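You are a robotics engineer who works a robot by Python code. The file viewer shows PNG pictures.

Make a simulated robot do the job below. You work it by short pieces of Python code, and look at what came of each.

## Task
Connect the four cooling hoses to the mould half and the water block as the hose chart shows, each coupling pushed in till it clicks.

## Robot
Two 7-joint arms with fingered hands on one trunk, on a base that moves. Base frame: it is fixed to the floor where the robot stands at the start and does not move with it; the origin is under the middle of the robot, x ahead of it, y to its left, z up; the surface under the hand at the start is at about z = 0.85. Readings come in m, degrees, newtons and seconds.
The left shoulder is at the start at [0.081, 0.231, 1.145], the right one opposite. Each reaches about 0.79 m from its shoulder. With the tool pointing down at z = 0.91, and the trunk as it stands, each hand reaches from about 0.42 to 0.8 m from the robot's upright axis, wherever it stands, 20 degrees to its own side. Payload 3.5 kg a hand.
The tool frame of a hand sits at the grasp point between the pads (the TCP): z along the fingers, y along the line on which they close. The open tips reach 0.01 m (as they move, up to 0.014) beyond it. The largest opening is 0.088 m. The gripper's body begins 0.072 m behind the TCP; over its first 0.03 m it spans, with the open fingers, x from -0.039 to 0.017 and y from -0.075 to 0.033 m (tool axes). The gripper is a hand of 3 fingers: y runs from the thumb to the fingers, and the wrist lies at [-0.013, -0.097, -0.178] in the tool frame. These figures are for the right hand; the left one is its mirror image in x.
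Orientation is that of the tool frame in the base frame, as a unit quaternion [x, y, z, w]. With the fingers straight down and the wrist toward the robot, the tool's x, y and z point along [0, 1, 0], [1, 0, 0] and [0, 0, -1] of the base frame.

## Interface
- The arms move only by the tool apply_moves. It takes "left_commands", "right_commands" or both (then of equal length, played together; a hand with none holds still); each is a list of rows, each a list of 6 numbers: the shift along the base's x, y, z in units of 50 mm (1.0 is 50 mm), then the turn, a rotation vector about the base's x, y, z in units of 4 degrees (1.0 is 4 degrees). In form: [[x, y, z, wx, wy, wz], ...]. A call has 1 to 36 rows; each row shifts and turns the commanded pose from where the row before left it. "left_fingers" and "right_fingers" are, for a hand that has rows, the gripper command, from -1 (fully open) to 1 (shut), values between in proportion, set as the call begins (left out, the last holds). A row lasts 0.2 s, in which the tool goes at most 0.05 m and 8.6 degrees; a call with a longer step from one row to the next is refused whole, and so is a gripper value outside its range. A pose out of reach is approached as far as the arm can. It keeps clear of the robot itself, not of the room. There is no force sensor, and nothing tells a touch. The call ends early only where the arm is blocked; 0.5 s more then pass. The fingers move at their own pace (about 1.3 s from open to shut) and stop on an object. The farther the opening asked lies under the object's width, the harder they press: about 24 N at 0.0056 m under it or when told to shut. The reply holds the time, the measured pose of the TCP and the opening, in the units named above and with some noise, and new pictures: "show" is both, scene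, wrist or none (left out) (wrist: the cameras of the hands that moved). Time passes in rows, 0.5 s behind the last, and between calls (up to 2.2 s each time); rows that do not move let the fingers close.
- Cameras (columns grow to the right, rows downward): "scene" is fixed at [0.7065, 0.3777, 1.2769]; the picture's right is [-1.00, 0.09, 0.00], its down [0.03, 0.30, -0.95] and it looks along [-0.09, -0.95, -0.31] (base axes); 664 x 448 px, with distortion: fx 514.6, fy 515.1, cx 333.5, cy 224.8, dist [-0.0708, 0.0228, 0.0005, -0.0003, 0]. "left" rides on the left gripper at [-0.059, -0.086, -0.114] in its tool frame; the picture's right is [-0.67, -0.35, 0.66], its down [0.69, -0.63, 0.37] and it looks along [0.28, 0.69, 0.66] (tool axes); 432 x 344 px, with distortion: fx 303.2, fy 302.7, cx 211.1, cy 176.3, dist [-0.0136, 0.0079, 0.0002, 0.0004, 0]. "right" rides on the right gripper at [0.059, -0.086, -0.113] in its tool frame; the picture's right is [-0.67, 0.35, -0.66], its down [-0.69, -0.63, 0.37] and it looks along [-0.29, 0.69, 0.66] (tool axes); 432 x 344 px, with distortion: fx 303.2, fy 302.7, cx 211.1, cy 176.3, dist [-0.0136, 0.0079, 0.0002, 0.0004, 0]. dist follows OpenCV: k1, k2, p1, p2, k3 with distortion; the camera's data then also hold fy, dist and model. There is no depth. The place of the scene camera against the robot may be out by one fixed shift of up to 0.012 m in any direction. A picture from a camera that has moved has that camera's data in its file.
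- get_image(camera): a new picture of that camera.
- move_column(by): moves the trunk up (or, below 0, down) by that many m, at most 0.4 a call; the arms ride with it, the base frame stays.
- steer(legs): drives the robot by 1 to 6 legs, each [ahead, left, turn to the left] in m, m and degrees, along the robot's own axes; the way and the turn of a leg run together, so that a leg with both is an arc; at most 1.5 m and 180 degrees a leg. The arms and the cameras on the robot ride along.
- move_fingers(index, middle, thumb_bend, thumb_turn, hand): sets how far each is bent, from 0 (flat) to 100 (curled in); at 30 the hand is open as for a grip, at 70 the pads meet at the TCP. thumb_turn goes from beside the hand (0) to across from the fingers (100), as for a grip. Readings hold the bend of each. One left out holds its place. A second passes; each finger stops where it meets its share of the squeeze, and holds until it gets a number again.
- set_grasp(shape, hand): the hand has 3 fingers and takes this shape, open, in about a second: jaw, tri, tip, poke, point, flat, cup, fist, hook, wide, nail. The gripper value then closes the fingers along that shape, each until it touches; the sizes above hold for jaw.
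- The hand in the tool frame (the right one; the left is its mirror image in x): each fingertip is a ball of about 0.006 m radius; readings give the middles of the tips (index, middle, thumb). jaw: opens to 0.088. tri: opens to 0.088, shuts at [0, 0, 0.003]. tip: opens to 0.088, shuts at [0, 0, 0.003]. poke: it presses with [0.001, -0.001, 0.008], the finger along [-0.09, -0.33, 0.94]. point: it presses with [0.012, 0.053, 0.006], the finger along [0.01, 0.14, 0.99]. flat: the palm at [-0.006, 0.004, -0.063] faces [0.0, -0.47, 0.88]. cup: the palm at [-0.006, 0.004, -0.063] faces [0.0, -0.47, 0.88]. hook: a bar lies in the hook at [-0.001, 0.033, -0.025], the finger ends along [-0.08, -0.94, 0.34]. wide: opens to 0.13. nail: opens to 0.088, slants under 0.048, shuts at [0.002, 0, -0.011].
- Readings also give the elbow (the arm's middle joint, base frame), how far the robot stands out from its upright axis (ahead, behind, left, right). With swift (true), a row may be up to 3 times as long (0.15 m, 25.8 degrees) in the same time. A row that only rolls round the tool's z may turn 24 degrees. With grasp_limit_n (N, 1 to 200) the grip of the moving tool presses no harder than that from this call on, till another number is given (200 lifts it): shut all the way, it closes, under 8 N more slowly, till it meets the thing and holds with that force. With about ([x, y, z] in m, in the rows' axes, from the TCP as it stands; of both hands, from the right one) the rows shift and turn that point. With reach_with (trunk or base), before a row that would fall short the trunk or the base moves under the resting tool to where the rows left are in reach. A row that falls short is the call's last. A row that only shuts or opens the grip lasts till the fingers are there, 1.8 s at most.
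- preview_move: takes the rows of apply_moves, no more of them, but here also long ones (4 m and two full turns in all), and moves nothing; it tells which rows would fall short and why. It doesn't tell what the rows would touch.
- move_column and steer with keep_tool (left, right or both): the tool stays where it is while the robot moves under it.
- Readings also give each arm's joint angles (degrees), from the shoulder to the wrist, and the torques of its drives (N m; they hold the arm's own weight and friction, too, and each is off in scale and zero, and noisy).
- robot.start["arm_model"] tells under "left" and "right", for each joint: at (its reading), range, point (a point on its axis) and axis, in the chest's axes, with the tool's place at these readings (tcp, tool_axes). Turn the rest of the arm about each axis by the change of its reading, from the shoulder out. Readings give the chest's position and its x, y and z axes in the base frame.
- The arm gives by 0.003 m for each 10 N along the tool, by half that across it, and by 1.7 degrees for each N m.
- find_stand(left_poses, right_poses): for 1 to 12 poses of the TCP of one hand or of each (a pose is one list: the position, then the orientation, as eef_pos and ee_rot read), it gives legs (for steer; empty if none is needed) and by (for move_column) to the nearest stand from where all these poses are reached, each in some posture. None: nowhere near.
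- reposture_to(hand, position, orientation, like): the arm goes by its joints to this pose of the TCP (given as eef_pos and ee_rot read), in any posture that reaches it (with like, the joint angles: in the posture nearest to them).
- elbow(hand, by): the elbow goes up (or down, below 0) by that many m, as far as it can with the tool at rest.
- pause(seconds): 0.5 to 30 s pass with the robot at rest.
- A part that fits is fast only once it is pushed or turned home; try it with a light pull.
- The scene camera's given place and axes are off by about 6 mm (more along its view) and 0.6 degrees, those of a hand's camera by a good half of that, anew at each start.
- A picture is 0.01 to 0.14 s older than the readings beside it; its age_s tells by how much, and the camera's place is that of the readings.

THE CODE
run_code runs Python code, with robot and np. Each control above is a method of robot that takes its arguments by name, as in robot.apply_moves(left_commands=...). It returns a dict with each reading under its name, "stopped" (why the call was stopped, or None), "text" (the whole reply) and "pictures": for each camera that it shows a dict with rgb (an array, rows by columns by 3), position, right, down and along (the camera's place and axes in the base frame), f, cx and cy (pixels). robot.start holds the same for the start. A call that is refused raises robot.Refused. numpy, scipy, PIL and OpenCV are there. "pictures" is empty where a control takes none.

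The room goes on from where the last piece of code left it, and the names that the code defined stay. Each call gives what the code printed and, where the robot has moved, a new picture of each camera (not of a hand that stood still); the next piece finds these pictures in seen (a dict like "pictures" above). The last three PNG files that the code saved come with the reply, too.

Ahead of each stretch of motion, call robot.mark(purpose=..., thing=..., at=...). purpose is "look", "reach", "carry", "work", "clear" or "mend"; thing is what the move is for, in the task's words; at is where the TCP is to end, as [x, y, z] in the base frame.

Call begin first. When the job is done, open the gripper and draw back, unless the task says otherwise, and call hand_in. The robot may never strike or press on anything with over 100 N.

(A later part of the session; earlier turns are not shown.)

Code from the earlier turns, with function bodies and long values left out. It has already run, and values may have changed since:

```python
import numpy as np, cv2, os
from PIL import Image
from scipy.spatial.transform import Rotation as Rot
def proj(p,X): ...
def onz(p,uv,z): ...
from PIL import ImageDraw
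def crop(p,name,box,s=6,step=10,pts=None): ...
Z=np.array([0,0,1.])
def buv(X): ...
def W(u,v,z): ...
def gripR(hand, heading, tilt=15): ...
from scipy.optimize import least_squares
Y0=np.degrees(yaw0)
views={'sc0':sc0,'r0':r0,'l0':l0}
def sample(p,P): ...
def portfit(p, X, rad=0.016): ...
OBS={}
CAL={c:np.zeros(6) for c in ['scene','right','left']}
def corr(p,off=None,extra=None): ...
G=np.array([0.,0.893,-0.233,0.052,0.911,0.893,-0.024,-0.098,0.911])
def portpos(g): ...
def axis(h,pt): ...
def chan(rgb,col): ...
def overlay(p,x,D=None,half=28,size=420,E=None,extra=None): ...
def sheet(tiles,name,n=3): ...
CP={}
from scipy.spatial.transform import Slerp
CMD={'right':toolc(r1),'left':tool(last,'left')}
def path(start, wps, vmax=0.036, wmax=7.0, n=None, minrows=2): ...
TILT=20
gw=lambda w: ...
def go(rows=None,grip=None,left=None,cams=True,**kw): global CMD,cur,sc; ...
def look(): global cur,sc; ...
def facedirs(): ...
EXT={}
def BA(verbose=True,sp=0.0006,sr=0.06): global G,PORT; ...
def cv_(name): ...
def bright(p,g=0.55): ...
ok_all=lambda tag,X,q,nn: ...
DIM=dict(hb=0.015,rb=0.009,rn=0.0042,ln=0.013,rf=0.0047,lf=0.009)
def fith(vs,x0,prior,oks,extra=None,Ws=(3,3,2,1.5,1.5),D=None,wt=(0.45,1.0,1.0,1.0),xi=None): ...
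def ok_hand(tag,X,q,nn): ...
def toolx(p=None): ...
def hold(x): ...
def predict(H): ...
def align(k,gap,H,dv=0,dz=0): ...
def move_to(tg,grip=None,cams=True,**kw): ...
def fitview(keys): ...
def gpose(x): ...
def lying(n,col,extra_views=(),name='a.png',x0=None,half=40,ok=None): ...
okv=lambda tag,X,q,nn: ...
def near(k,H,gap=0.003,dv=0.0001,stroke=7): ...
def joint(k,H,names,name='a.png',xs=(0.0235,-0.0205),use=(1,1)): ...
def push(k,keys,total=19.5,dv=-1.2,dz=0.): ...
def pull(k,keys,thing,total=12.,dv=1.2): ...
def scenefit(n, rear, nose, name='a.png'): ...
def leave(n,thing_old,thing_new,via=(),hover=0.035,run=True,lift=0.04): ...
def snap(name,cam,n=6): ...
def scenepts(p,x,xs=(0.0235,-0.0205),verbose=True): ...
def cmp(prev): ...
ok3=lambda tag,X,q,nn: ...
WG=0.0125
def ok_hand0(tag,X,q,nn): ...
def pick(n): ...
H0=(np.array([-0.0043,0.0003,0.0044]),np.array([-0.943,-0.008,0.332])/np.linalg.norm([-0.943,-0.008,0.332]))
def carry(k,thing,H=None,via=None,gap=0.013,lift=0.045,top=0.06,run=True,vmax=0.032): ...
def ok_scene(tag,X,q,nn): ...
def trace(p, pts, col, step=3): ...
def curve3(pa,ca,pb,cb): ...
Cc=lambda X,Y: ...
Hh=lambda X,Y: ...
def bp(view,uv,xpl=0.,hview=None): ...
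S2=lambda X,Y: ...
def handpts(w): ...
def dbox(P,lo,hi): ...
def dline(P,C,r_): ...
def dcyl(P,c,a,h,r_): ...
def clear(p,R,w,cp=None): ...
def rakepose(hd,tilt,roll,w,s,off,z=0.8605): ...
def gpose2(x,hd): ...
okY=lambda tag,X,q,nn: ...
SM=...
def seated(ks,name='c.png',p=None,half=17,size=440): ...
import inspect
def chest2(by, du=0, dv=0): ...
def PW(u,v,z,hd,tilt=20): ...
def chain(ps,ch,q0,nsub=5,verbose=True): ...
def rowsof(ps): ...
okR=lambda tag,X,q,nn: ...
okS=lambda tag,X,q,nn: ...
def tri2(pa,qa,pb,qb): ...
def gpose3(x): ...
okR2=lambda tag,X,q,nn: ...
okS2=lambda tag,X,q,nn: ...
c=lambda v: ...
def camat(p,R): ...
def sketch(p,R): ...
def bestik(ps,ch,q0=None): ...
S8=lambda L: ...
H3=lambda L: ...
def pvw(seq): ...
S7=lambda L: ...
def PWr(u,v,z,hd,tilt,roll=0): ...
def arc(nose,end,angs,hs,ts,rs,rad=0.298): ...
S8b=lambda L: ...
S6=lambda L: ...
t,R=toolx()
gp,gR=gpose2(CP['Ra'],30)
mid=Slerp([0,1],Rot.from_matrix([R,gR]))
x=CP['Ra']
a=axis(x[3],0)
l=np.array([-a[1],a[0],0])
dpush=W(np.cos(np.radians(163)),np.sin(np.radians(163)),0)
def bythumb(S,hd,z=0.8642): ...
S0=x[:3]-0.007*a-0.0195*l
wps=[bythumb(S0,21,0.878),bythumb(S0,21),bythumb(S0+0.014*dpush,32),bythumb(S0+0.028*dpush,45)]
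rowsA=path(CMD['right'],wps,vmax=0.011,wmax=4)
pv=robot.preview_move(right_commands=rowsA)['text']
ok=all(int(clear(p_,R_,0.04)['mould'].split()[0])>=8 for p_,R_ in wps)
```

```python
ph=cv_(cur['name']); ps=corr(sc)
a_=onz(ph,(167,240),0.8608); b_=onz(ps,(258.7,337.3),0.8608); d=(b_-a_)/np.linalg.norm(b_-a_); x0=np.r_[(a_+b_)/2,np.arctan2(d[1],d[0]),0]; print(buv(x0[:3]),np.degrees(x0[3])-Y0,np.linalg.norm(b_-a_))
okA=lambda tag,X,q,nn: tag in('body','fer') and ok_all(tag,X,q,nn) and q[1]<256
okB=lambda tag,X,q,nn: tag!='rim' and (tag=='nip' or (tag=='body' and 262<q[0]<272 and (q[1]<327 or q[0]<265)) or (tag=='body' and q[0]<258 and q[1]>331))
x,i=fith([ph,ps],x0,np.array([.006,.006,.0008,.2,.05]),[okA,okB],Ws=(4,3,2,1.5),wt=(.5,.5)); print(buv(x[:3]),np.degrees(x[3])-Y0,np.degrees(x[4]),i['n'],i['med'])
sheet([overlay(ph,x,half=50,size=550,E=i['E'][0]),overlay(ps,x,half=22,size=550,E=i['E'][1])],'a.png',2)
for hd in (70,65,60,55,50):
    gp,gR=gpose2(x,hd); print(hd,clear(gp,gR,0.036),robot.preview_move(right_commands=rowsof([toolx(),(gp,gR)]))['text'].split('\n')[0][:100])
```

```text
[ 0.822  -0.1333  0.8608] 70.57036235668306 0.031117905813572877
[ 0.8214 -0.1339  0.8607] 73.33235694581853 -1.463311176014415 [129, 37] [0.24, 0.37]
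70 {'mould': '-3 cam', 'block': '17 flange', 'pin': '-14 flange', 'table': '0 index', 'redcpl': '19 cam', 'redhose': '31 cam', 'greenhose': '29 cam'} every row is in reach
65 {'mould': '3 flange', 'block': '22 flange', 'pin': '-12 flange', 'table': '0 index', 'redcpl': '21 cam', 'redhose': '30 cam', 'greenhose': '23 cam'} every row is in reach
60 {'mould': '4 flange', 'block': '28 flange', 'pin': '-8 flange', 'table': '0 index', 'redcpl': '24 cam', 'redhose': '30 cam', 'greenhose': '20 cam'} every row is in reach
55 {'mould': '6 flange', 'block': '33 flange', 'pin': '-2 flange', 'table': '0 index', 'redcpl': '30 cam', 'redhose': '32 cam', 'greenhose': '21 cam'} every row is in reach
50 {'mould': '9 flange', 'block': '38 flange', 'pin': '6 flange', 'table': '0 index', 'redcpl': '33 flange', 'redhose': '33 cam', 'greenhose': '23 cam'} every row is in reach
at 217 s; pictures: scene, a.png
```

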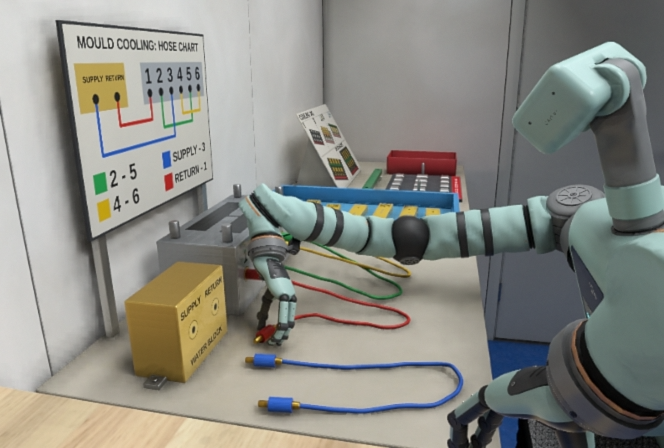

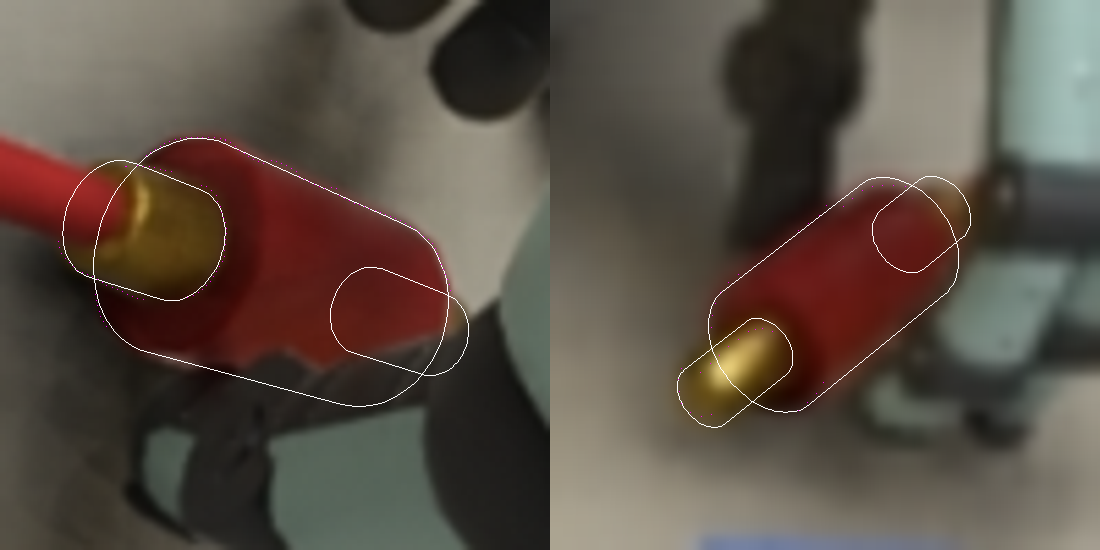

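```python
CP['Ra']=np.r_[x[:2],0.8608,x[3],0]; x=CP['Ra']; a=axis(x[3],0); l=np.array([-a[1],a[0],0]); t,R=toolx()
S=t+R@np.array([0,-0.0264,0.003]); print('thumb now: axial, lateral',np.round([(S-x[:3])@a*1e3,(S-x[:3])@l*1e3,S[2]*1e3],1))
for hd in (50,53,56,59):
    R_=gripR('right',hd+Y0,TILT); S1=x[:3]-0.0105*a-0.0150*l; p_=S1-R_@np.array([0,-0.0264,0.003]); p_[2]=0.8630
    print(hd,buv(p_),clear(p_,R_,0.04))
```

```text
thumb now: axial, lateral [ -8.4 -15.1 861.8]
50 [ 0.8119 -0.1321  0.863 ] {'mould': '13 flange', 'block': '37 flange', 'pin': '11 flange', 'table': '0 index', 'redcpl': '35 cam', 'redhose': '30 cam', 'greenhose': '27 cam'}
53 [ 0.8111 -0.1332  0.863 ] {'mould': '11 flange', 'block': '35 flange', 'pin': '8 flange', 'table': '0 index', 'redcpl': '32 cam', 'redhose': '30 cam', 'greenhose': '25 cam'}
56 [ 0.8103 -0.1344  0.863 ] {'mould': '8 flange', 'block': '34 flange', 'pin': '5 flange', 'table': '0 index', 'redcpl': '30 cam', 'redhose': '30 cam', 'greenhose': '24 cam'}
59 [ 0.8096 -0.1356  0.863 ] {'mould': '7 flange', 'block': '32 flange', 'pin': '2 flange', 'table': '0 index', 'redcpl': '27 cam', 'redhose': '29 cam', 'greenhose': '23 cam'}
at 217 s; pictures: none, as the robot has not moved
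```

```python
R_=gripR('right',54+Y0,TILT); S1=x[:3]-0.0095*a-0.0152*l; p_=S1-R_@np.array([0,-0.0264,0.003]); p_[2]=0.8632
r=move_to((p_,R_),vmax=0.01,wmax=5); fitview([]); t,R=toolx(); print(buv(t))
if 0.8615<t[2]<0.8645:
    r=go([[0]*6],grip=gw(WG)); fitview([])
    ph=cv_(cur['name']); ps=corr(sc); x0=predict(H0)
    x6,i=fith([ph],x0,np.array([.005,.003,.002,.15,.1]),[lambda tag,X,q,nn: tag!='nip' and ok_hand(tag,X,q,nn) and not(q[1]>238 and q[0]>176)],Ws=(6,5,4,3,2,1.5),wt=(.5,))
    print(buv(x6[:3]),np.degrees(x6[3])-Y0,np.degrees(x6[4]),i['n'],i['med']); print('hold',hold(x6),'H0',H0)
    sheet([overlay(ph,x0,half=50,size=450),overlay(ph,x6,half=50,size=450,E=i['E'][0]),overlay(bright(ps,.7),x6,half=22,size=450)],'a.png',3)
```

```text
moving right 85
r95 t 218.1 stopped None uvz [ 0.8099 -0.1327  0.8631] err mm [-1.4  0.  -0.1] deg [-0.33  0.05 -0.14] w 0.0389
  tips [[0.0052, 0.0257, 0.003], [-0.0087, 0.0257, 0.0025], [0.0003, -0.0264, 0.0028]] q [94.8, 21.4, -32.0, 48.0, 138.7, -126.7, -61.0] tau [17.1, 3.85, 3.49, 3.0, 0.27, 0.33, 0.09]
view fix mm [-0.06  0.24 -0.  ] cost 0.0
[ 0.8101 -0.1326  0.863 ]
r96 t 220.0 stopped None uvz [ 0.8099 -0.1327  0.8631] err mm [-1.4 -0.  -0.1] deg [-0.3   0.06 -0.13] w 0.0168
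  tips [[0.0042, 0.0135, 0.0024], [-0.0098, 0.0151, 0.0034], [0.0007, -0.0107, 0.0011]] q [94.6, 21.5, -32.0, 48.2, 138.6, -126.6, -61.0] tau [16.61, 3.91, 3.56, 2.77, 0.3, 0.22, 0.08]
view fix mm [-0.31  0.18  0.08] cost 0.0
[ 0.8122 -0.1274  0.862 ] 61.22105836892102 -3.4262784020899737 [119] [0.28]
hold (array([-0.005 ,  0.0015,  0.0026]), array([-0.9119,  0.1279,  0.39  ])) H0 (array([-0.0043,  0.0003,  0.0044]), array([-0.9432, -0.008 ,  0.3321]))
at 220 s; pictures: scene, right, a.png
```

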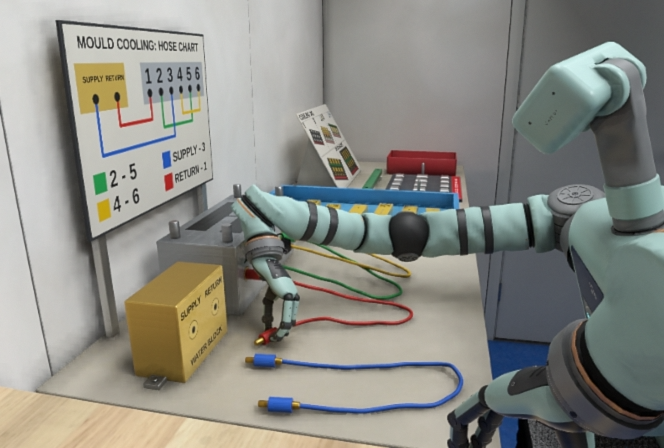

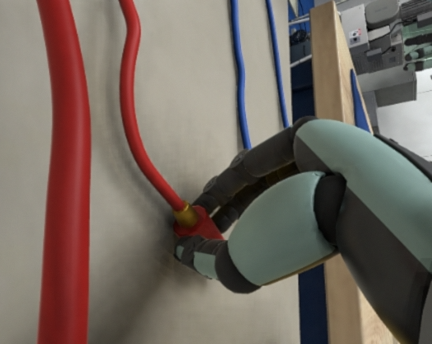

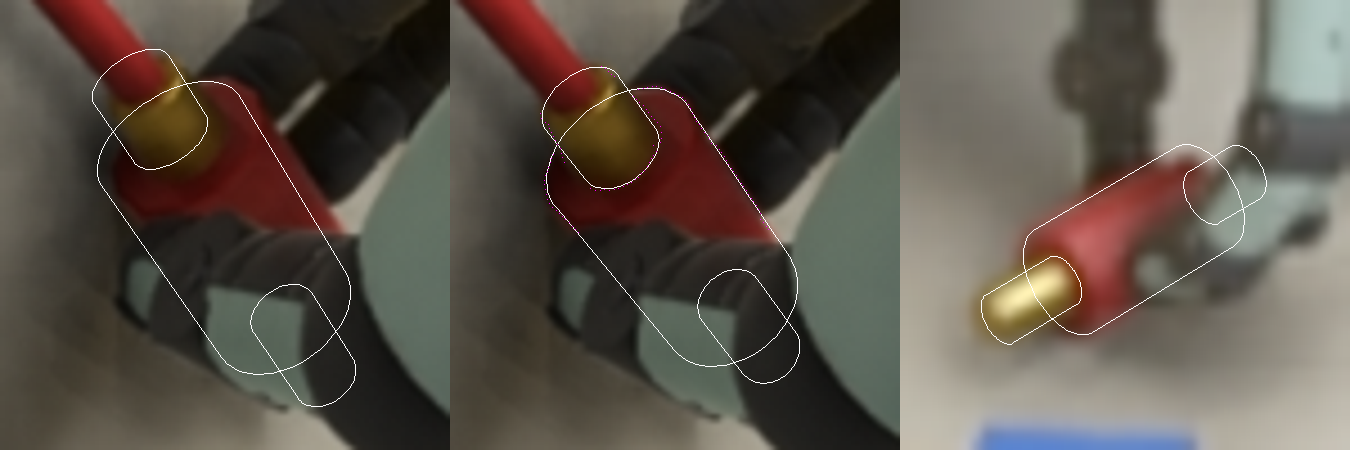

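```python
HR=hold(x6)
r=carry('R','red hose coupling to RETURN',H=HR,via=[W(.808,-.12,.908)],lift=0.015,vmax=0.025)
if r is not None:
    Image.fromarray(cur['rgb']).resize((1296,1032),Image.BICUBIC).save('b.png')
    crop(bright(sc,.8),'c.png',(185,270,285,345),10)
```

```text
14 every row is in reach
r97 t 223.3 stopped None uvz [ 0.8428 -0.1036  0.9184] err mm [-0.2 -0.2  1.2] deg [ 0.02 -0.2   0.26] w 0.0169
  tips [[0.0063, 0.0134, 0.0013], [-0.0091, 0.0154, 0.0033], [0.0003, -0.0114, 0.0008]] q [92.5, 27.6, -36.6, 78.0, 92.2, -90.4, -6.0] tau [16.12, 3.15, 5.04, 1.8, -0.06, 0.39, 0.06]
at 223 s; pictures: scene, right, b.png, c.png
```

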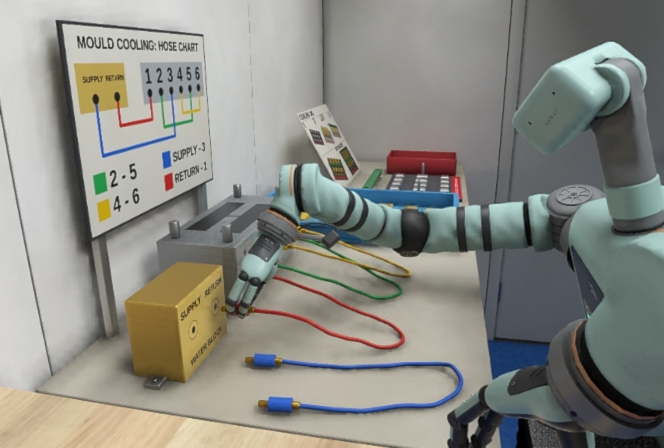

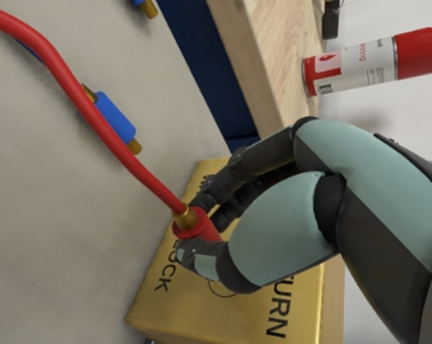

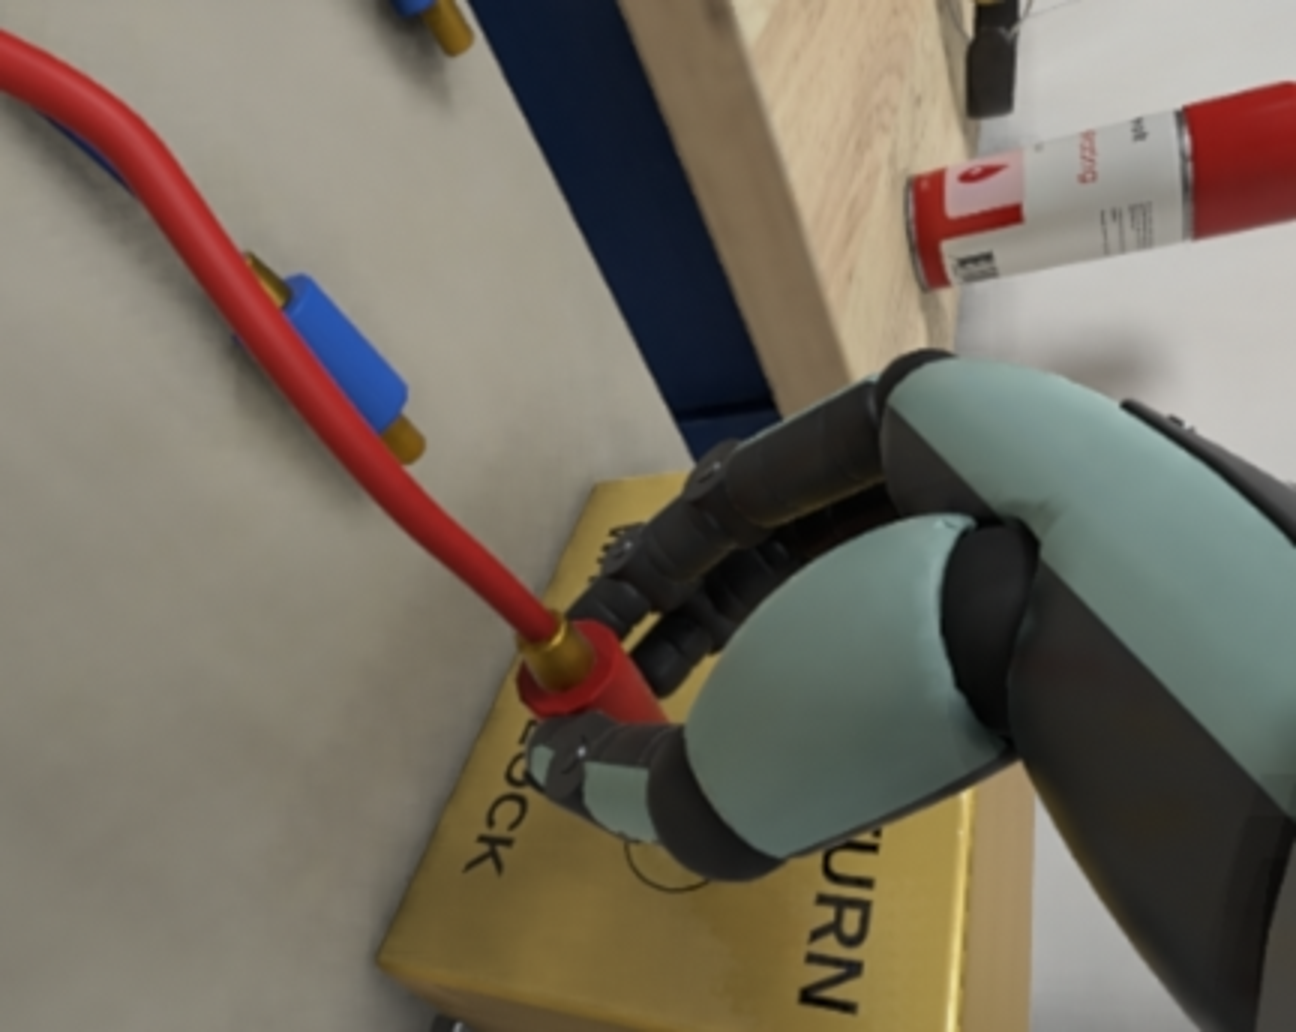

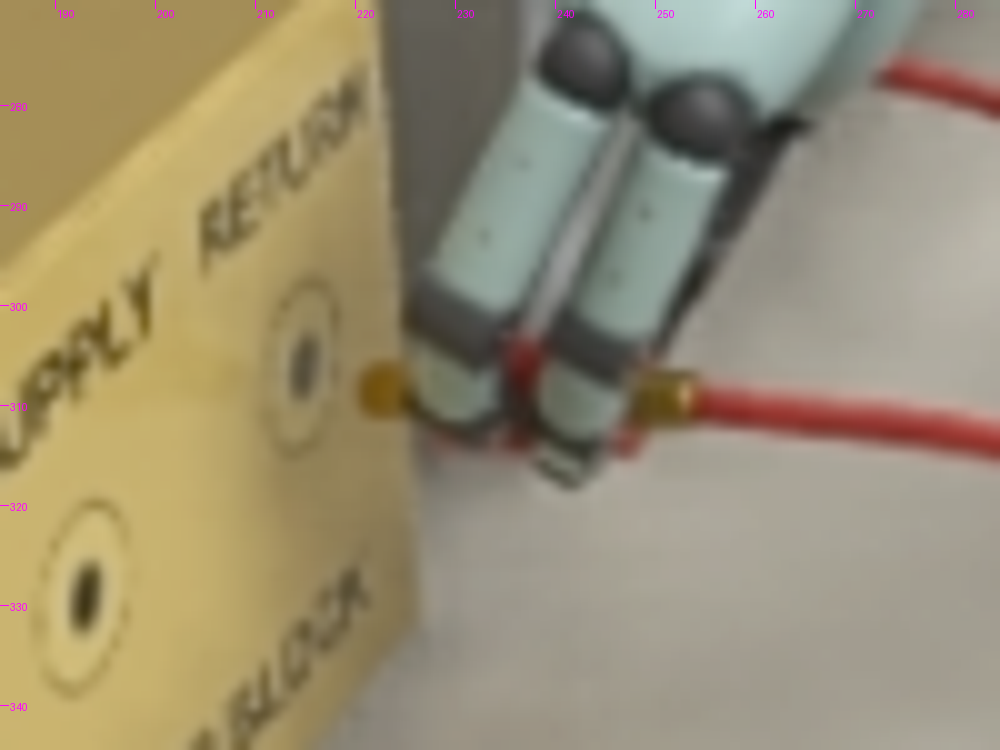

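```python
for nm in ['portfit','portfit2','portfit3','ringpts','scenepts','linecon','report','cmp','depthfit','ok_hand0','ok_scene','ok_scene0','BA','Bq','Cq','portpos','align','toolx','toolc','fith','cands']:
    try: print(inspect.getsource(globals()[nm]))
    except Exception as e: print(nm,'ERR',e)
print({k:np.round(buv(v),5).tolist() for k,v in PORT.items()}); print(G,CAL,DIM,SM); print([k for k in OBS if k[1] in 'SR'])
```

```text
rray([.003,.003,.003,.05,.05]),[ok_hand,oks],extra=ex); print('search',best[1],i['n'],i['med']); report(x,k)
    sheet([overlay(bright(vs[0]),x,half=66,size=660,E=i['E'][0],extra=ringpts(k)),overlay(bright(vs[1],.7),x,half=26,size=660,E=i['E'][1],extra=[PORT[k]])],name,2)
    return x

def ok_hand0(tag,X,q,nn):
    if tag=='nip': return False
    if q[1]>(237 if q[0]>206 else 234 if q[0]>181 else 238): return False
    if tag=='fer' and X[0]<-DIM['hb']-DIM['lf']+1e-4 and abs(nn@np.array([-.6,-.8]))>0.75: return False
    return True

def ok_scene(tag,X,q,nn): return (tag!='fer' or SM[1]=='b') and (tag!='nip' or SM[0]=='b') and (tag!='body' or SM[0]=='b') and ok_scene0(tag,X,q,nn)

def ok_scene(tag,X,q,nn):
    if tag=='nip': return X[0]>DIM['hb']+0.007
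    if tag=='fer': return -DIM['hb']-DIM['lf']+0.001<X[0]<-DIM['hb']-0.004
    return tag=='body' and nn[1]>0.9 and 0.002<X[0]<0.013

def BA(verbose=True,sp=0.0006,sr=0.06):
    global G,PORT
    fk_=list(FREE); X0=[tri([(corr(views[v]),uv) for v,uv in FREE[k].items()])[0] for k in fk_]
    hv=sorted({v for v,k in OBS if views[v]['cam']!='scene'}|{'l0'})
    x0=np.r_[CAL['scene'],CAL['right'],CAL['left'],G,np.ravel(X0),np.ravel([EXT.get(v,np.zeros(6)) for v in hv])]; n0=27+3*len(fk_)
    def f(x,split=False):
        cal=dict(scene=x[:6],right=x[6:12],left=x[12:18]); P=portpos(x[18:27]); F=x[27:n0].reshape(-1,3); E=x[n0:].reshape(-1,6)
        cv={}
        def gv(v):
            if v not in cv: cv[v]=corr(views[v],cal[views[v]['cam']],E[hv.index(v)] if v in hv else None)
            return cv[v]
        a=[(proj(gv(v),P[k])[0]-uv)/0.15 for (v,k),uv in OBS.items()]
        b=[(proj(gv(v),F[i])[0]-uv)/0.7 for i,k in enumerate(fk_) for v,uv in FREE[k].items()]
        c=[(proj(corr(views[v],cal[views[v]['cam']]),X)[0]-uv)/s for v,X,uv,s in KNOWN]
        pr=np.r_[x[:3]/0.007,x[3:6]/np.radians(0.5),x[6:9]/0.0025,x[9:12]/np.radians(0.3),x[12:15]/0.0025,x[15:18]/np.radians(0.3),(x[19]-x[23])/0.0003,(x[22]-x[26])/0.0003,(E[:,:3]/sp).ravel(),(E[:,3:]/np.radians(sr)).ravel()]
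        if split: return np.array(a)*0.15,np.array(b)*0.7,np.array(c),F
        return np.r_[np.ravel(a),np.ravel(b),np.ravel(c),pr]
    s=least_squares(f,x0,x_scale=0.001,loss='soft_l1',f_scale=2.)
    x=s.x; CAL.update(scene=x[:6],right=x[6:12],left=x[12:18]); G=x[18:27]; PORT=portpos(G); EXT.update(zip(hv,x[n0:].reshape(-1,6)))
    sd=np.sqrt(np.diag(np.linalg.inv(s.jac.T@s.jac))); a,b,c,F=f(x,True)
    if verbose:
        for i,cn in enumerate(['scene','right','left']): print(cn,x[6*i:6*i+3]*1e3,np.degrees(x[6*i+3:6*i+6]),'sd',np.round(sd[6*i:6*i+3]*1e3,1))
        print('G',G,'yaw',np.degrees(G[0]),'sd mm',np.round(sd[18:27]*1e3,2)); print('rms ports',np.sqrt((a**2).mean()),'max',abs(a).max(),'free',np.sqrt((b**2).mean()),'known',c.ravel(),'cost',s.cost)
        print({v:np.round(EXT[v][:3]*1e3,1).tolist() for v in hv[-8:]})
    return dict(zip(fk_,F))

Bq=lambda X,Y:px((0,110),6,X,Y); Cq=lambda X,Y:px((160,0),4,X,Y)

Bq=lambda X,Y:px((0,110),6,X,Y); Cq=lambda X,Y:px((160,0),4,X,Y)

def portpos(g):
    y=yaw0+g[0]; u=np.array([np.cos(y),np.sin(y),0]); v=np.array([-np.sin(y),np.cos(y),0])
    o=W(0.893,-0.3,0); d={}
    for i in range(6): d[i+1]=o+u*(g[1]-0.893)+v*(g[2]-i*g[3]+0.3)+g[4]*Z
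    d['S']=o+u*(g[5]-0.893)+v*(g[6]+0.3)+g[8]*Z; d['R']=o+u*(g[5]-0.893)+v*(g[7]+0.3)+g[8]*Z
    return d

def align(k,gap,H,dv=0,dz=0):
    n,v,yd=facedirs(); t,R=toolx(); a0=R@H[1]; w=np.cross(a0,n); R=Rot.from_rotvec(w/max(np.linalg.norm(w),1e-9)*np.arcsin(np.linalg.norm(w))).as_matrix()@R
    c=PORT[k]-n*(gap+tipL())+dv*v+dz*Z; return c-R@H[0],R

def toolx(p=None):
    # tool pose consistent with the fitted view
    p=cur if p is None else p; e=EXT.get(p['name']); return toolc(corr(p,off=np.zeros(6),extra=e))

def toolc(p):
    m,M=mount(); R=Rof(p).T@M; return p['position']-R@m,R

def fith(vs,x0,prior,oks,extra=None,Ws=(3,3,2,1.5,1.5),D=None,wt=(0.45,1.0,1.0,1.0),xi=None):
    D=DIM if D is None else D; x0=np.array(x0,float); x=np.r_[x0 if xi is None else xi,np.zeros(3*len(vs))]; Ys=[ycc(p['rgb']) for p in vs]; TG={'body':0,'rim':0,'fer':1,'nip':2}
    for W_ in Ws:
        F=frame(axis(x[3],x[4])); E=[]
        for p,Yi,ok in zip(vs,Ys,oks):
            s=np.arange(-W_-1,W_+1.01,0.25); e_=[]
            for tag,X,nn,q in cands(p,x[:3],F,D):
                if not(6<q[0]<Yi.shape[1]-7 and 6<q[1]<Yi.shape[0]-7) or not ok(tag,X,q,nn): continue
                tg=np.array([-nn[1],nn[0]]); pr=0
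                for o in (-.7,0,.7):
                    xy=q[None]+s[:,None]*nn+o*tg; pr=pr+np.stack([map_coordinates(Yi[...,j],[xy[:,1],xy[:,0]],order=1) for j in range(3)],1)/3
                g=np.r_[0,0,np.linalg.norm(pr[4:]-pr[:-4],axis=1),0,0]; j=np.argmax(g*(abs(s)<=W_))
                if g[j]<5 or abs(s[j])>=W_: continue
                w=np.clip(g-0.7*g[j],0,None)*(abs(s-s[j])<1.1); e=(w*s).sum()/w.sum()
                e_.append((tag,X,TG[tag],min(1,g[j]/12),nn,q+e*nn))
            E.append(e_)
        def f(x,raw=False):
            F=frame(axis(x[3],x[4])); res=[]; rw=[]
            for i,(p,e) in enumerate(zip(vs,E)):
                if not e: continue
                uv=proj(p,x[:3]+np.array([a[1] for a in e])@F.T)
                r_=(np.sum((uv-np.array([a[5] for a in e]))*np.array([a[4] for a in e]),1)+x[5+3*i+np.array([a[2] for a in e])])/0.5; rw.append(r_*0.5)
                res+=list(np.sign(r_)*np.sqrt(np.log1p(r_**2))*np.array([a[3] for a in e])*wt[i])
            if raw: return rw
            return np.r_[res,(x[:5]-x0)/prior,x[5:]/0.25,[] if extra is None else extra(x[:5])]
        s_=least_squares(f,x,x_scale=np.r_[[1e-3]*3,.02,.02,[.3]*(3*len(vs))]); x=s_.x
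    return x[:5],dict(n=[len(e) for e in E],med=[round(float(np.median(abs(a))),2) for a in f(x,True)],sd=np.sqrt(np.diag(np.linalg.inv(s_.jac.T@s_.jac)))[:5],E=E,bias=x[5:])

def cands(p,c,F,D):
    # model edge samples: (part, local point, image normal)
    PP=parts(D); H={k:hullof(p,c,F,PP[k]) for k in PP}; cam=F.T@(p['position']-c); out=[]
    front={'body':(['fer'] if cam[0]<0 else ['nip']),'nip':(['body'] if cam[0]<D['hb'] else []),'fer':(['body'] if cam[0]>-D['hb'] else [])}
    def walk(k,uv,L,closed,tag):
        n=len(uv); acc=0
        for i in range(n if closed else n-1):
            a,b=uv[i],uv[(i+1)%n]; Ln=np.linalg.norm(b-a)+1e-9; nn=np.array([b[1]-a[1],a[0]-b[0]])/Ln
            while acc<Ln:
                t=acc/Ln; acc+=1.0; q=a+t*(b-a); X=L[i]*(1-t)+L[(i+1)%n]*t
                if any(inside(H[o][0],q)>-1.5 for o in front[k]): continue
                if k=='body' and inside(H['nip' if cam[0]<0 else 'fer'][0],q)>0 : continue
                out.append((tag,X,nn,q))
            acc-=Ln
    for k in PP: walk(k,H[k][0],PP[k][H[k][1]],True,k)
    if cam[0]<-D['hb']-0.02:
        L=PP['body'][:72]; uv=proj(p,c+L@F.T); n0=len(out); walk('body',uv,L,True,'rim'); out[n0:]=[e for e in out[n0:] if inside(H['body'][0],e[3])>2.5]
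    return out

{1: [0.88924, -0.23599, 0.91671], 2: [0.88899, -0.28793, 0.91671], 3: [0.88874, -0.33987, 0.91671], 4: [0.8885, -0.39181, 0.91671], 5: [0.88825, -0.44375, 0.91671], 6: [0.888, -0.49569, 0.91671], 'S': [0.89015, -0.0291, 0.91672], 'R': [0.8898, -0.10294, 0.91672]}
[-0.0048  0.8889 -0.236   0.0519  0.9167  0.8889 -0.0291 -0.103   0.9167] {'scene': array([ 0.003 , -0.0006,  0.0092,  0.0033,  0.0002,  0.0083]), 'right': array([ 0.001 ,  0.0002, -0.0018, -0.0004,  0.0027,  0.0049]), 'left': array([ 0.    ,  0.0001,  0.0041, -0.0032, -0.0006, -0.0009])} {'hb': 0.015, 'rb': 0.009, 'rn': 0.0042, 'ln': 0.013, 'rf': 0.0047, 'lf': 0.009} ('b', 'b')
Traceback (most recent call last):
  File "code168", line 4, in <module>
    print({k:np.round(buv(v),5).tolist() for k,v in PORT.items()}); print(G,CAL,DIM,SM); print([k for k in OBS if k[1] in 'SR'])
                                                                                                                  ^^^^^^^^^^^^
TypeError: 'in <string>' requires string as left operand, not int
at 223 s; pictures: none, as the robot has not moved
```

```python
tiles=[];lab=[]
for nm in ['r68','r69','r70','r75','r78','r79','r80','r84','r88','r89','r90','r93','r94','r97']:
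    p=cv_(nm)
    for k in ('R','S'):
        c=proj(p,PORT[k])[0]
        if not(12<c[0]<420 and 12<c[1]<332) or (PORT[k]-p['position'])@p['along']<0: continue
        h=26; x0_,y0_=int(c[0]-h),int(c[1]-h); im=Image.fromarray(p['rgb']).crop((x0_,y0_,x0_+2*h,y0_+2*h)).resize((208,208),Image.BICUBIC); d=ImageDraw.Draw(im)
        X,Y=(c[0]-x0_+.5)*4,(c[1]-y0_+.5)*4; d.line([X-4,Y,X+4,Y],fill=(0,255,255)); d.line([X,Y-4,X,Y+4],fill=(0,255,255)); d.text((3,3),nm+k,fill=(255,0,255))
        tiles.append(np.array(im))
sheet(tiles,'a.png',6)
```

```text
at 223 s; pictures: a.png
```

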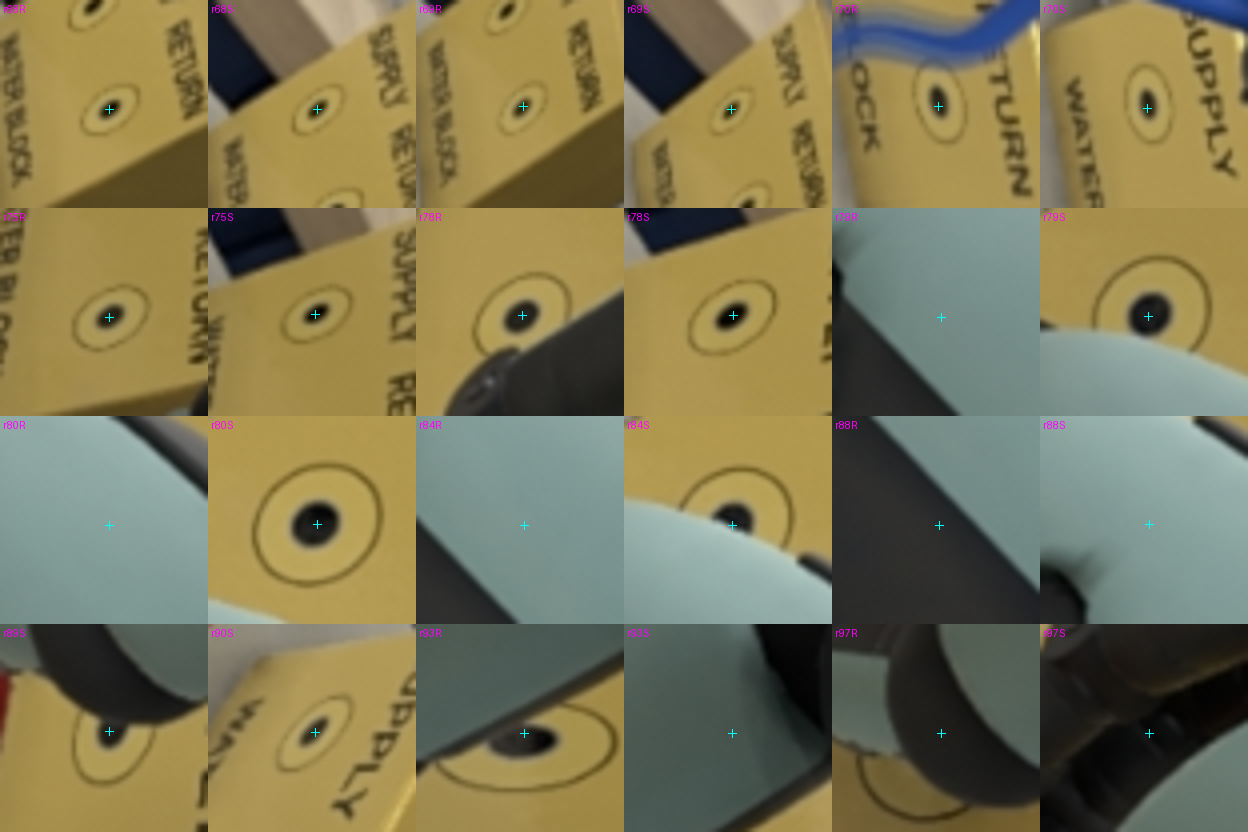

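```python
def portfit4(p,X,R_=None):
    # middle of the thin dark outline, on spokes that are brass on both sides of it
    n,v,_=facedirs(); c=np.zeros(2); rr=np.arange(0.008,0.0181,0.0001); an=np.radians(np.arange(0,360,3.))
    for it in range(4):
        D=np.stack([np.cos(an),np.sin(an)],1); Q=c+D[:,None]*rr[None,:,None]
        pr=sample(p,X-Q[...,:1]*v+Q[...,1:]*Z); lum=pr[...,0]+pr[...,1]; ye=chan(pr,'yellow')/np.maximum(lum,1); pts=[]
        ins=(rr>0.0098)&(rr<0.0108); out=(rr>0.0148)&(rr<0.0162)
        good=(ye[:,ins].min(1)>0.17)&(ye[:,out].min(1)>0.17); good=good&np.roll(good,2)&np.roll(good,-2)
        for i in np.where(good)[0]:
            bg=np.interp(rr,[0.0103,0.0155],[lum[i,ins].mean(),lum[i,out].mean()]); d=(1-lum[i]/bg)*((rr>0.0108)&(rr<0.0148)); j=np.argmax(d)
            if d[j]<0.06: continue
            w=np.clip(d-0.5*d[j],0,None); pts.append(c+D[i]*(w*rr).sum()/w.sum())
        pts=np.array(pts)
        s=least_squares(lambda x:np.r_[(np.linalg.norm(pts-x[:2],axis=1)-x[2])/0.0001,(x[2]-(R_ or 0.0128))/(0.003 if R_ is None else 0.00001)],np.r_[c,R_ or 0.0128],loss='soft_l1',x_scale=1e-3); c=s.x[:2]
    return proj(p,X-c[0]*v+c[1]*Z)[0],np.array([-c[0],c[1]]),s.x[2],len(pts),np.median(abs(s.fun))*0.1
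fitview([])
for nm,k in [('r80','S'),('r81','S'),('r85','S'),('r86','S'),('r79','S'),('r78','S'),('r78','R'),('r75','R'),('r75','S'),('r93','R'),('r89','S'),('r90','S'),('r70','S'),('r70','R'),('r97','R')]:
    p=cv_(nm); o=portfit4(p,PORT[k]); print(nm,k,'off mm',np.round(o[1]*1e3,2),'R',round(o[2]*1e3,2),o[3],round(o[4],3))
for k in 'SR':
    p=corr(sc); o=portfit(p,PORT[k]); print('scene',k,np.round(o[0]-proj(p,PORT[k])[0],2))
```

```text
view fix mm [0.01 0.39 0.38] cost 0.0
r80 S off mm [ 0.11 -0.33] R 13.17 120 0.043
r81 S off mm [-0.66 -0.2 ] R 13.17 120 0.048
r85 S off mm [ 0.46 -1.2 ] R 13.18 120 0.038
r86 S off mm [ 0.88 -1.26] R 13.18 120 0.039
r79 S off mm [0.06 0.35] R 13.17 70 0.054
r78 S off mm [-0.75 -0.32] R 13.19 120 0.072
r78 R off mm [-0.77 -0.3 ] R 13.14 77 0.067
r75 R off mm [-0.21  0.29] R 13.22 120 0.102
r75 S off mm [-0.12  0.38] R 13.16 120 0.075
r93 R off mm [-3.    0.57] R 12.94 71 0.044
r89 S off mm [0.64 1.37] R 13.12 68 0.07
r90 S off mm [-0.14 -0.26] R 13.12 118 0.06
r70 S off mm [1.34 0.98] R 13.09 115 0.098
r70 R off mm [2.05 1.45] R 13.4 78 0.12
r97 R off mm [-0.34 -0.33] R 13.23 26 0.02
scene S [0. 0.]
scene R [ 0.   -0.04]
at 223 s; pictures: none, as the robot has not moved
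```

```python
RB=0.01317
for nm,k in [('r80','S'),('r81','S'),('r85','S'),('r86','S'),('r79','S'),('r78','S'),('r78','R'),('r75','R'),('r75','S'),('r93','R'),('r89','S'),('r90','S'),('r70','S'),('r97','R'),('r68','S'),('r68','R')]:
    OBS[(nm,k)]=portfit4(cv_(nm),PORT[k],RB)[0]
ks=[(v_,k) for v_,k in OBS if k in('S','R')]; newv=sorted({v_ for v_,k in ks if v_[0]=='r' and int(v_[1:])>=60}); E0={v_:EXT[v_].copy() for v_ in newv}
def f(y):
    g=G.copy(); g[5:9]+=y[:4]; P=portpos(g); E=dict(zip(newv,y[4:].reshape(-1,6)))
    a_=[(proj(corr(views[v_],extra=E[v_]) if v_ in E else cv_(v_),P[k])[0]-OBS[(v_,k)])/(0.2 if v_ in E else 0.3) for v_,k in ks]
    return np.r_[np.ravel(a_),np.ravel([np.r_[(E[v_][:3]-E0[v_][:3])/0.0005,E[v_][3:]/np.radians(0.08)] for v_ in newv])]
s=least_squares(f,np.r_[np.zeros(4),np.ravel([E0[v_] for v_ in newv])],x_scale=1e-3,loss='soft_l1',f_scale=2.); print('shift u, vS, vR, z mm',np.round(s.x[:4]*1e3,2),'sd',np.round(np.sqrt(np.diag(np.linalg.inv(s.jac.T@s.jac)))[:4]*1e3,2),round(s.cost,1))
print({v_:np.round(e[:3]*1e3,1).tolist() for v_,e in zip(newv,s.x[4:].reshape(-1,6))})
def addblock(k):
    o=portfit4(corr(cur),PORT[k],RB); print('port',k,o[0],np.round(o[1]*1e3,2),o[3],round(o[4],3)); OBS[(cur['name'],k)]=o[0]
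addblock('R'); fitview(['R']); SM=('b','b')
x=joint('R',HR,[cur['name']]); scenepts(corr(sc),x)
```

```text
shift u, vS, vR, z mm [ 0.06  0.22 -0.02 -0.05] sd [0.1  0.19 0.16 0.07] 12.2
{'r68': [0.3, 0.2, -0.3], 'r70': [0.3, 0.8, -0.5], 'r75': [-0.1, -0.1, -0.5], 'r78': [-0.1, -0.7, -0.1], 'r79': [0.3, 0.4, 0.5], 'r80': [-0.6, 0.2, 0.5], 'r81': [-0.2, -0.2, -0.8], 'r85': [0.1, -0.2, -0.5], 'r86': [0.2, -0.0, -0.6], 'r89': [-1.0, 0.0, -0.0], 'r90': [0.2, 0.1, 0.1], 'r93': [-0.3, -1.1, 0.2], 'r97': [0.3, 0.2, 0.4]}
port R [228.0857 275.1283] [-0.16 -0.43] 26 0.025
view fix mm [0.37 0.11 0.45] cost 0.5
[109, 25] [0.38, 0.72] [0.7 1.1]
tip rel port: gap 10.2 left 2.85 up -2.09 mm; yaw 2.5 pitch -1.7
  fingers (along,left,up) mm [[-11.8, 12.0, -1.1], [3.1, 11.4, 3.6], [-10.8, -13.4, 1.7]] radial [12.  12.  13.5]
  hold (array([-0.0061,  0.0032,  0.006 ]), array([-0.8932,  0.1666,  0.4177]))
   scene pt b 0.0235 [223.22 308.49] off -0.58 width px 5.39
   scene pt b -0.0205 [250.55 309.59] off -0.81 width px 5.52
at 223 s; pictures: a.png
```

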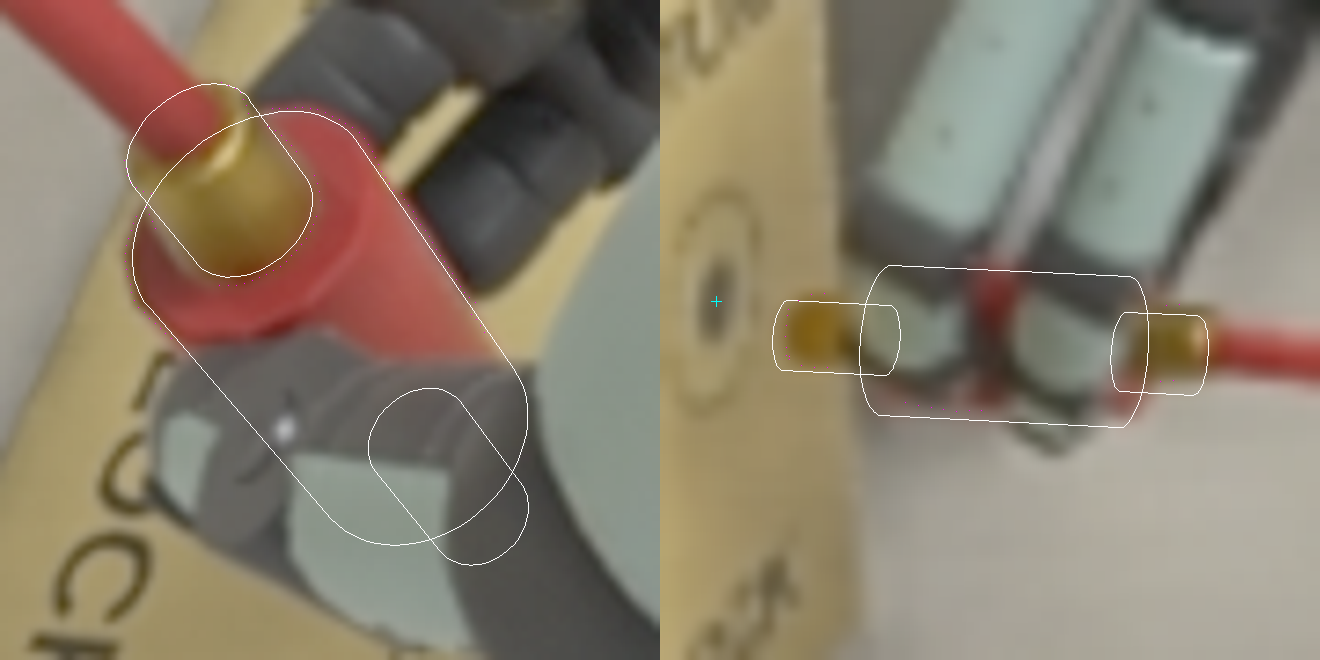

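```python
nm=sc['name']; s2=snap(nm,'scene',20); s2['name']=nm; sc=s2
def ok_scene0(tag,X,q,nn):
    if tag=='nip': return X[0]>DIM['hb']+0.008
    if tag=='fer': return -DIM['hb']-DIM['lf']+0.001<X[0]<-DIM['hb']-0.004
    return False
H=HR
for it in range(3):
    x=joint('R',H,[cur['name']],xs=(0.0245,-0.0205)); H=hold(x)
scenepts(corr(sc),x,(0.0245,-0.0205))
print(np.round(sc['rgb'][303:315,217:229,2]))
```

```text
[100, 17] [0.36, 0.65] [0.3 0.7]
tip rel port: gap 10.4 left 2.52 up -1.64 mm; yaw 1.9 pitch -0.8
  fingers (along,left,up) mm [[-11.7, 11.8, -0.9], [3.2, 11.5, 3.5], [-10.4, -13.5, 1.8]] radial [11.9 12.  13.6]
  hold (array([-0.0059,  0.0031,  0.0058]), array([-0.9008,  0.1558,  0.4054]))
[115, 17] [0.28, 0.13] [-0.1  0.6]
tip rel port: gap 11.4 left 2.14 up -1.47 mm; yaw 2.9 pitch -2.3
  fingers (along,left,up) mm [[-10.5, 12.9, -2.1], [4.3, 12.2, 2.8], [-9.7, -12.5, 0.7]] radial [13.  12.5 12.5]
  hold (array([-0.0055,  0.0022,  0.0047]), array([-0.8876,  0.1725,  0.427 ]))
[114, 17] [0.29, 0.18] [-0.1  0.7]
tip rel port: gap 11.3 left 2.15 up -1.52 mm; yaw 2.8 pitch -2.3
  fingers (along,left,up) mm [[-10.6, 12.8, -2.0], [4.2, 12.2, 2.9], [-9.8, -12.6, 0.8]] radial [12.9 12.5 12.6]
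  hold (array([-0.0056,  0.0022,  0.0048]), array([-0.8881,  0.1712,  0.4267]))
   scene pt b 0.0245 [223.39 308.54] off -0.0 width px 5.45
   scene pt b -0.0205 [251.34 309.62] off 0.06 width px 5.53
[[75 62 68 68 67 67 71 74 48 37 33 30]
 [76 68 70 69 69 69 71 74 59 56 54 38]
 [79 71 73 72 69 66 67 68 57 62 72 59]
 [79 63 71 71 57 38 32 38 46 65 78 74]
 [79 59 68 59 31 15 13 21 35 59 75 70]
 [81 64 68 51 19  8  9 16 24 45 72 73]
 [79 69 68 50 16  9 11 16 11 30 66 72]
 [65 63 67 54 22 11 13 19 10 16 49 71]
 [62 62 66 63 44 28 26 32 34 24 26 44]
 [62 66 66 67 64 62 63 65 66 49 38 28]
 [62 67 66 66 66 66 67 71 74 59 52 44]
 [64 67 67 66 66 65 66 71 72 59 54 54]]
at 223 s; pictures: a.png
```

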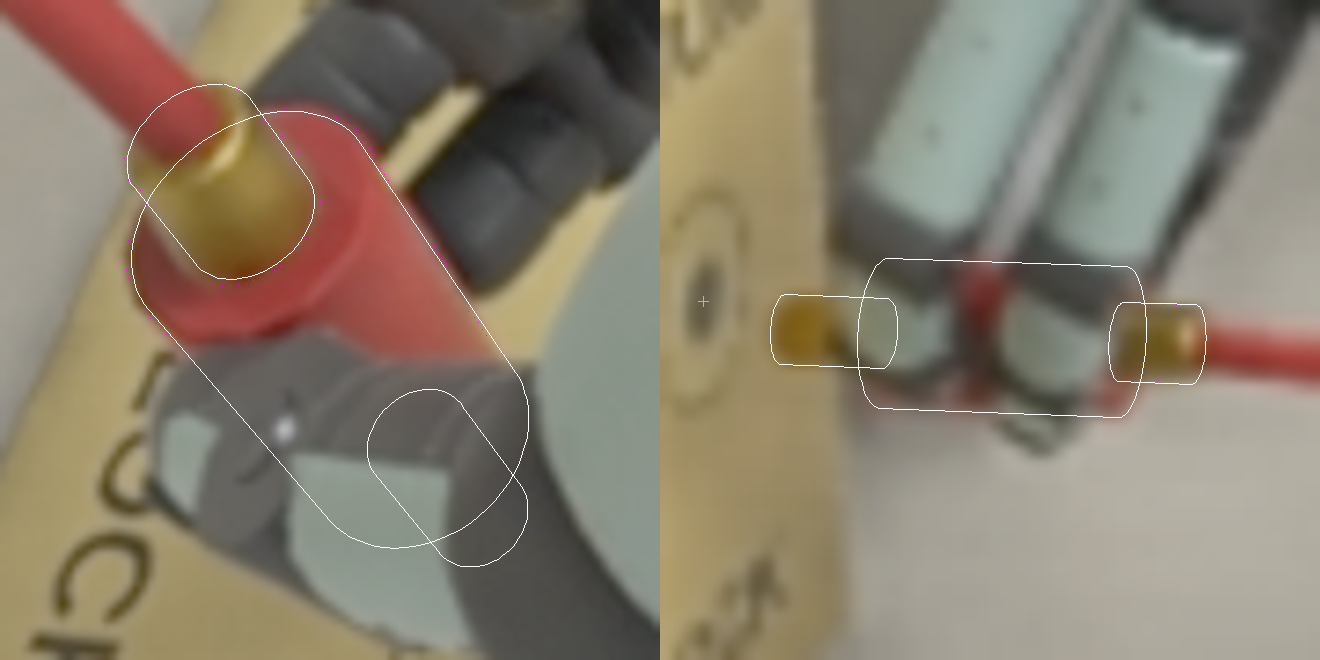

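```python
H=hold(x); prev=cur['name']
robot.mark(purpose='carry',thing='red hose coupling to RETURN',at=list(map(float,align('R',0.003,H)[0])))
near('R',H,gap=0.003,stroke=6)
nm=sc['name']; s2=snap(nm,'scene',16); s2['name']=nm; sc=s2
try:
    addblock('R'); fitview(['R'])
except Exception as e:
    print('no ring',e); fitview([])
x1=joint('R',H,[cur['name']],None,xs=(0.0245,-0.0205)); x1=joint('R',hold(x1),[cur['name']],None,xs=(0.0245,-0.0205))
x=joint('R',H,[prev,cur['name']],xs=(0.0245,-0.0205)); cmp(prev); scenepts(corr(sc),x1,(0.0245,-0.0205))
```

```text
r98 t 224.2 stopped None uvz [ 0.8518 -0.1028  0.9188] err mm [0.4 0.8 0.1] deg [-0.17  0.27 -0.22] w 0.0169
  tips [[0.0063, 0.0134, 0.0013], [-0.0091, 0.0154, 0.0033], [0.0003, -0.0114, 0.0008]] q [92.4, 27.5, -37.4, 78.6, 87.9, -88.8, -3.9] tau [15.76, 3.54, 5.33, 2.14, -0.07, 0.33, 0.09]
no ring operands could not be broadcast together with shapes (0,) (2,) 
view fix mm [-0.74  0.26  0.09] cost 0.0
[97, 16] [0.23, 0.69] [0.  0.2]
tip rel port: gap 1.2 left 0.26 up -0.68 mm; yaw -2.0 pitch 0.9
  fingers (along,left,up) mm [[-12.0, 12.4, -0.5], [3.0, 12.3, 4.1], [-10.3, -12.9, 2.4]] radial [12.4 12.9 13.1]
  hold (array([-0.0066,  0.0032,  0.0059]), array([-0.9008,  0.1414,  0.4106]))
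[96, 16] [0.28, 0.7] [-0.   0.1]
tip rel port: gap 1.0 left 0.25 up -0.64 mm; yaw -2.1 pitch 1.1
  fingers (along,left,up) mm [[-12.2, 12.3, -0.4], [2.8, 12.2, 4.2], [-10.5, -13.0, 2.5]] radial [12.3 12.9 13.2]
  hold (array([-0.0067,  0.0033,  0.006 ]), array([-0.9025,  0.1395,  0.4075]))
[110, 17, 110, 10] [0.31, 0.37, 0.35, 0.2] [-0.2 -2.5  0.2  3.9]
tip rel port: gap 2.2 left 0.19 up -0.79 mm; yaw -1.1 pitch 0.2
  fingers (along,left,up) mm [[-10.8, 13.1, -0.8], [4.1, 12.7, 3.9], [-9.5, -12.2, 2.0]] radial [13.1 13.3 12.4]
  hold (array([-0.0059,  0.0025,  0.0052]), array([-0.8937,  0.1559,  0.4208]))
   scene pt b 0.0245 [217.59 307.06] off -0.0 width px 4.35
   scene pt b -0.0205 [244.55 310.81] off 0.06 width px 4.87
at 224 s; pictures: scene, right, a.png, b.png
```

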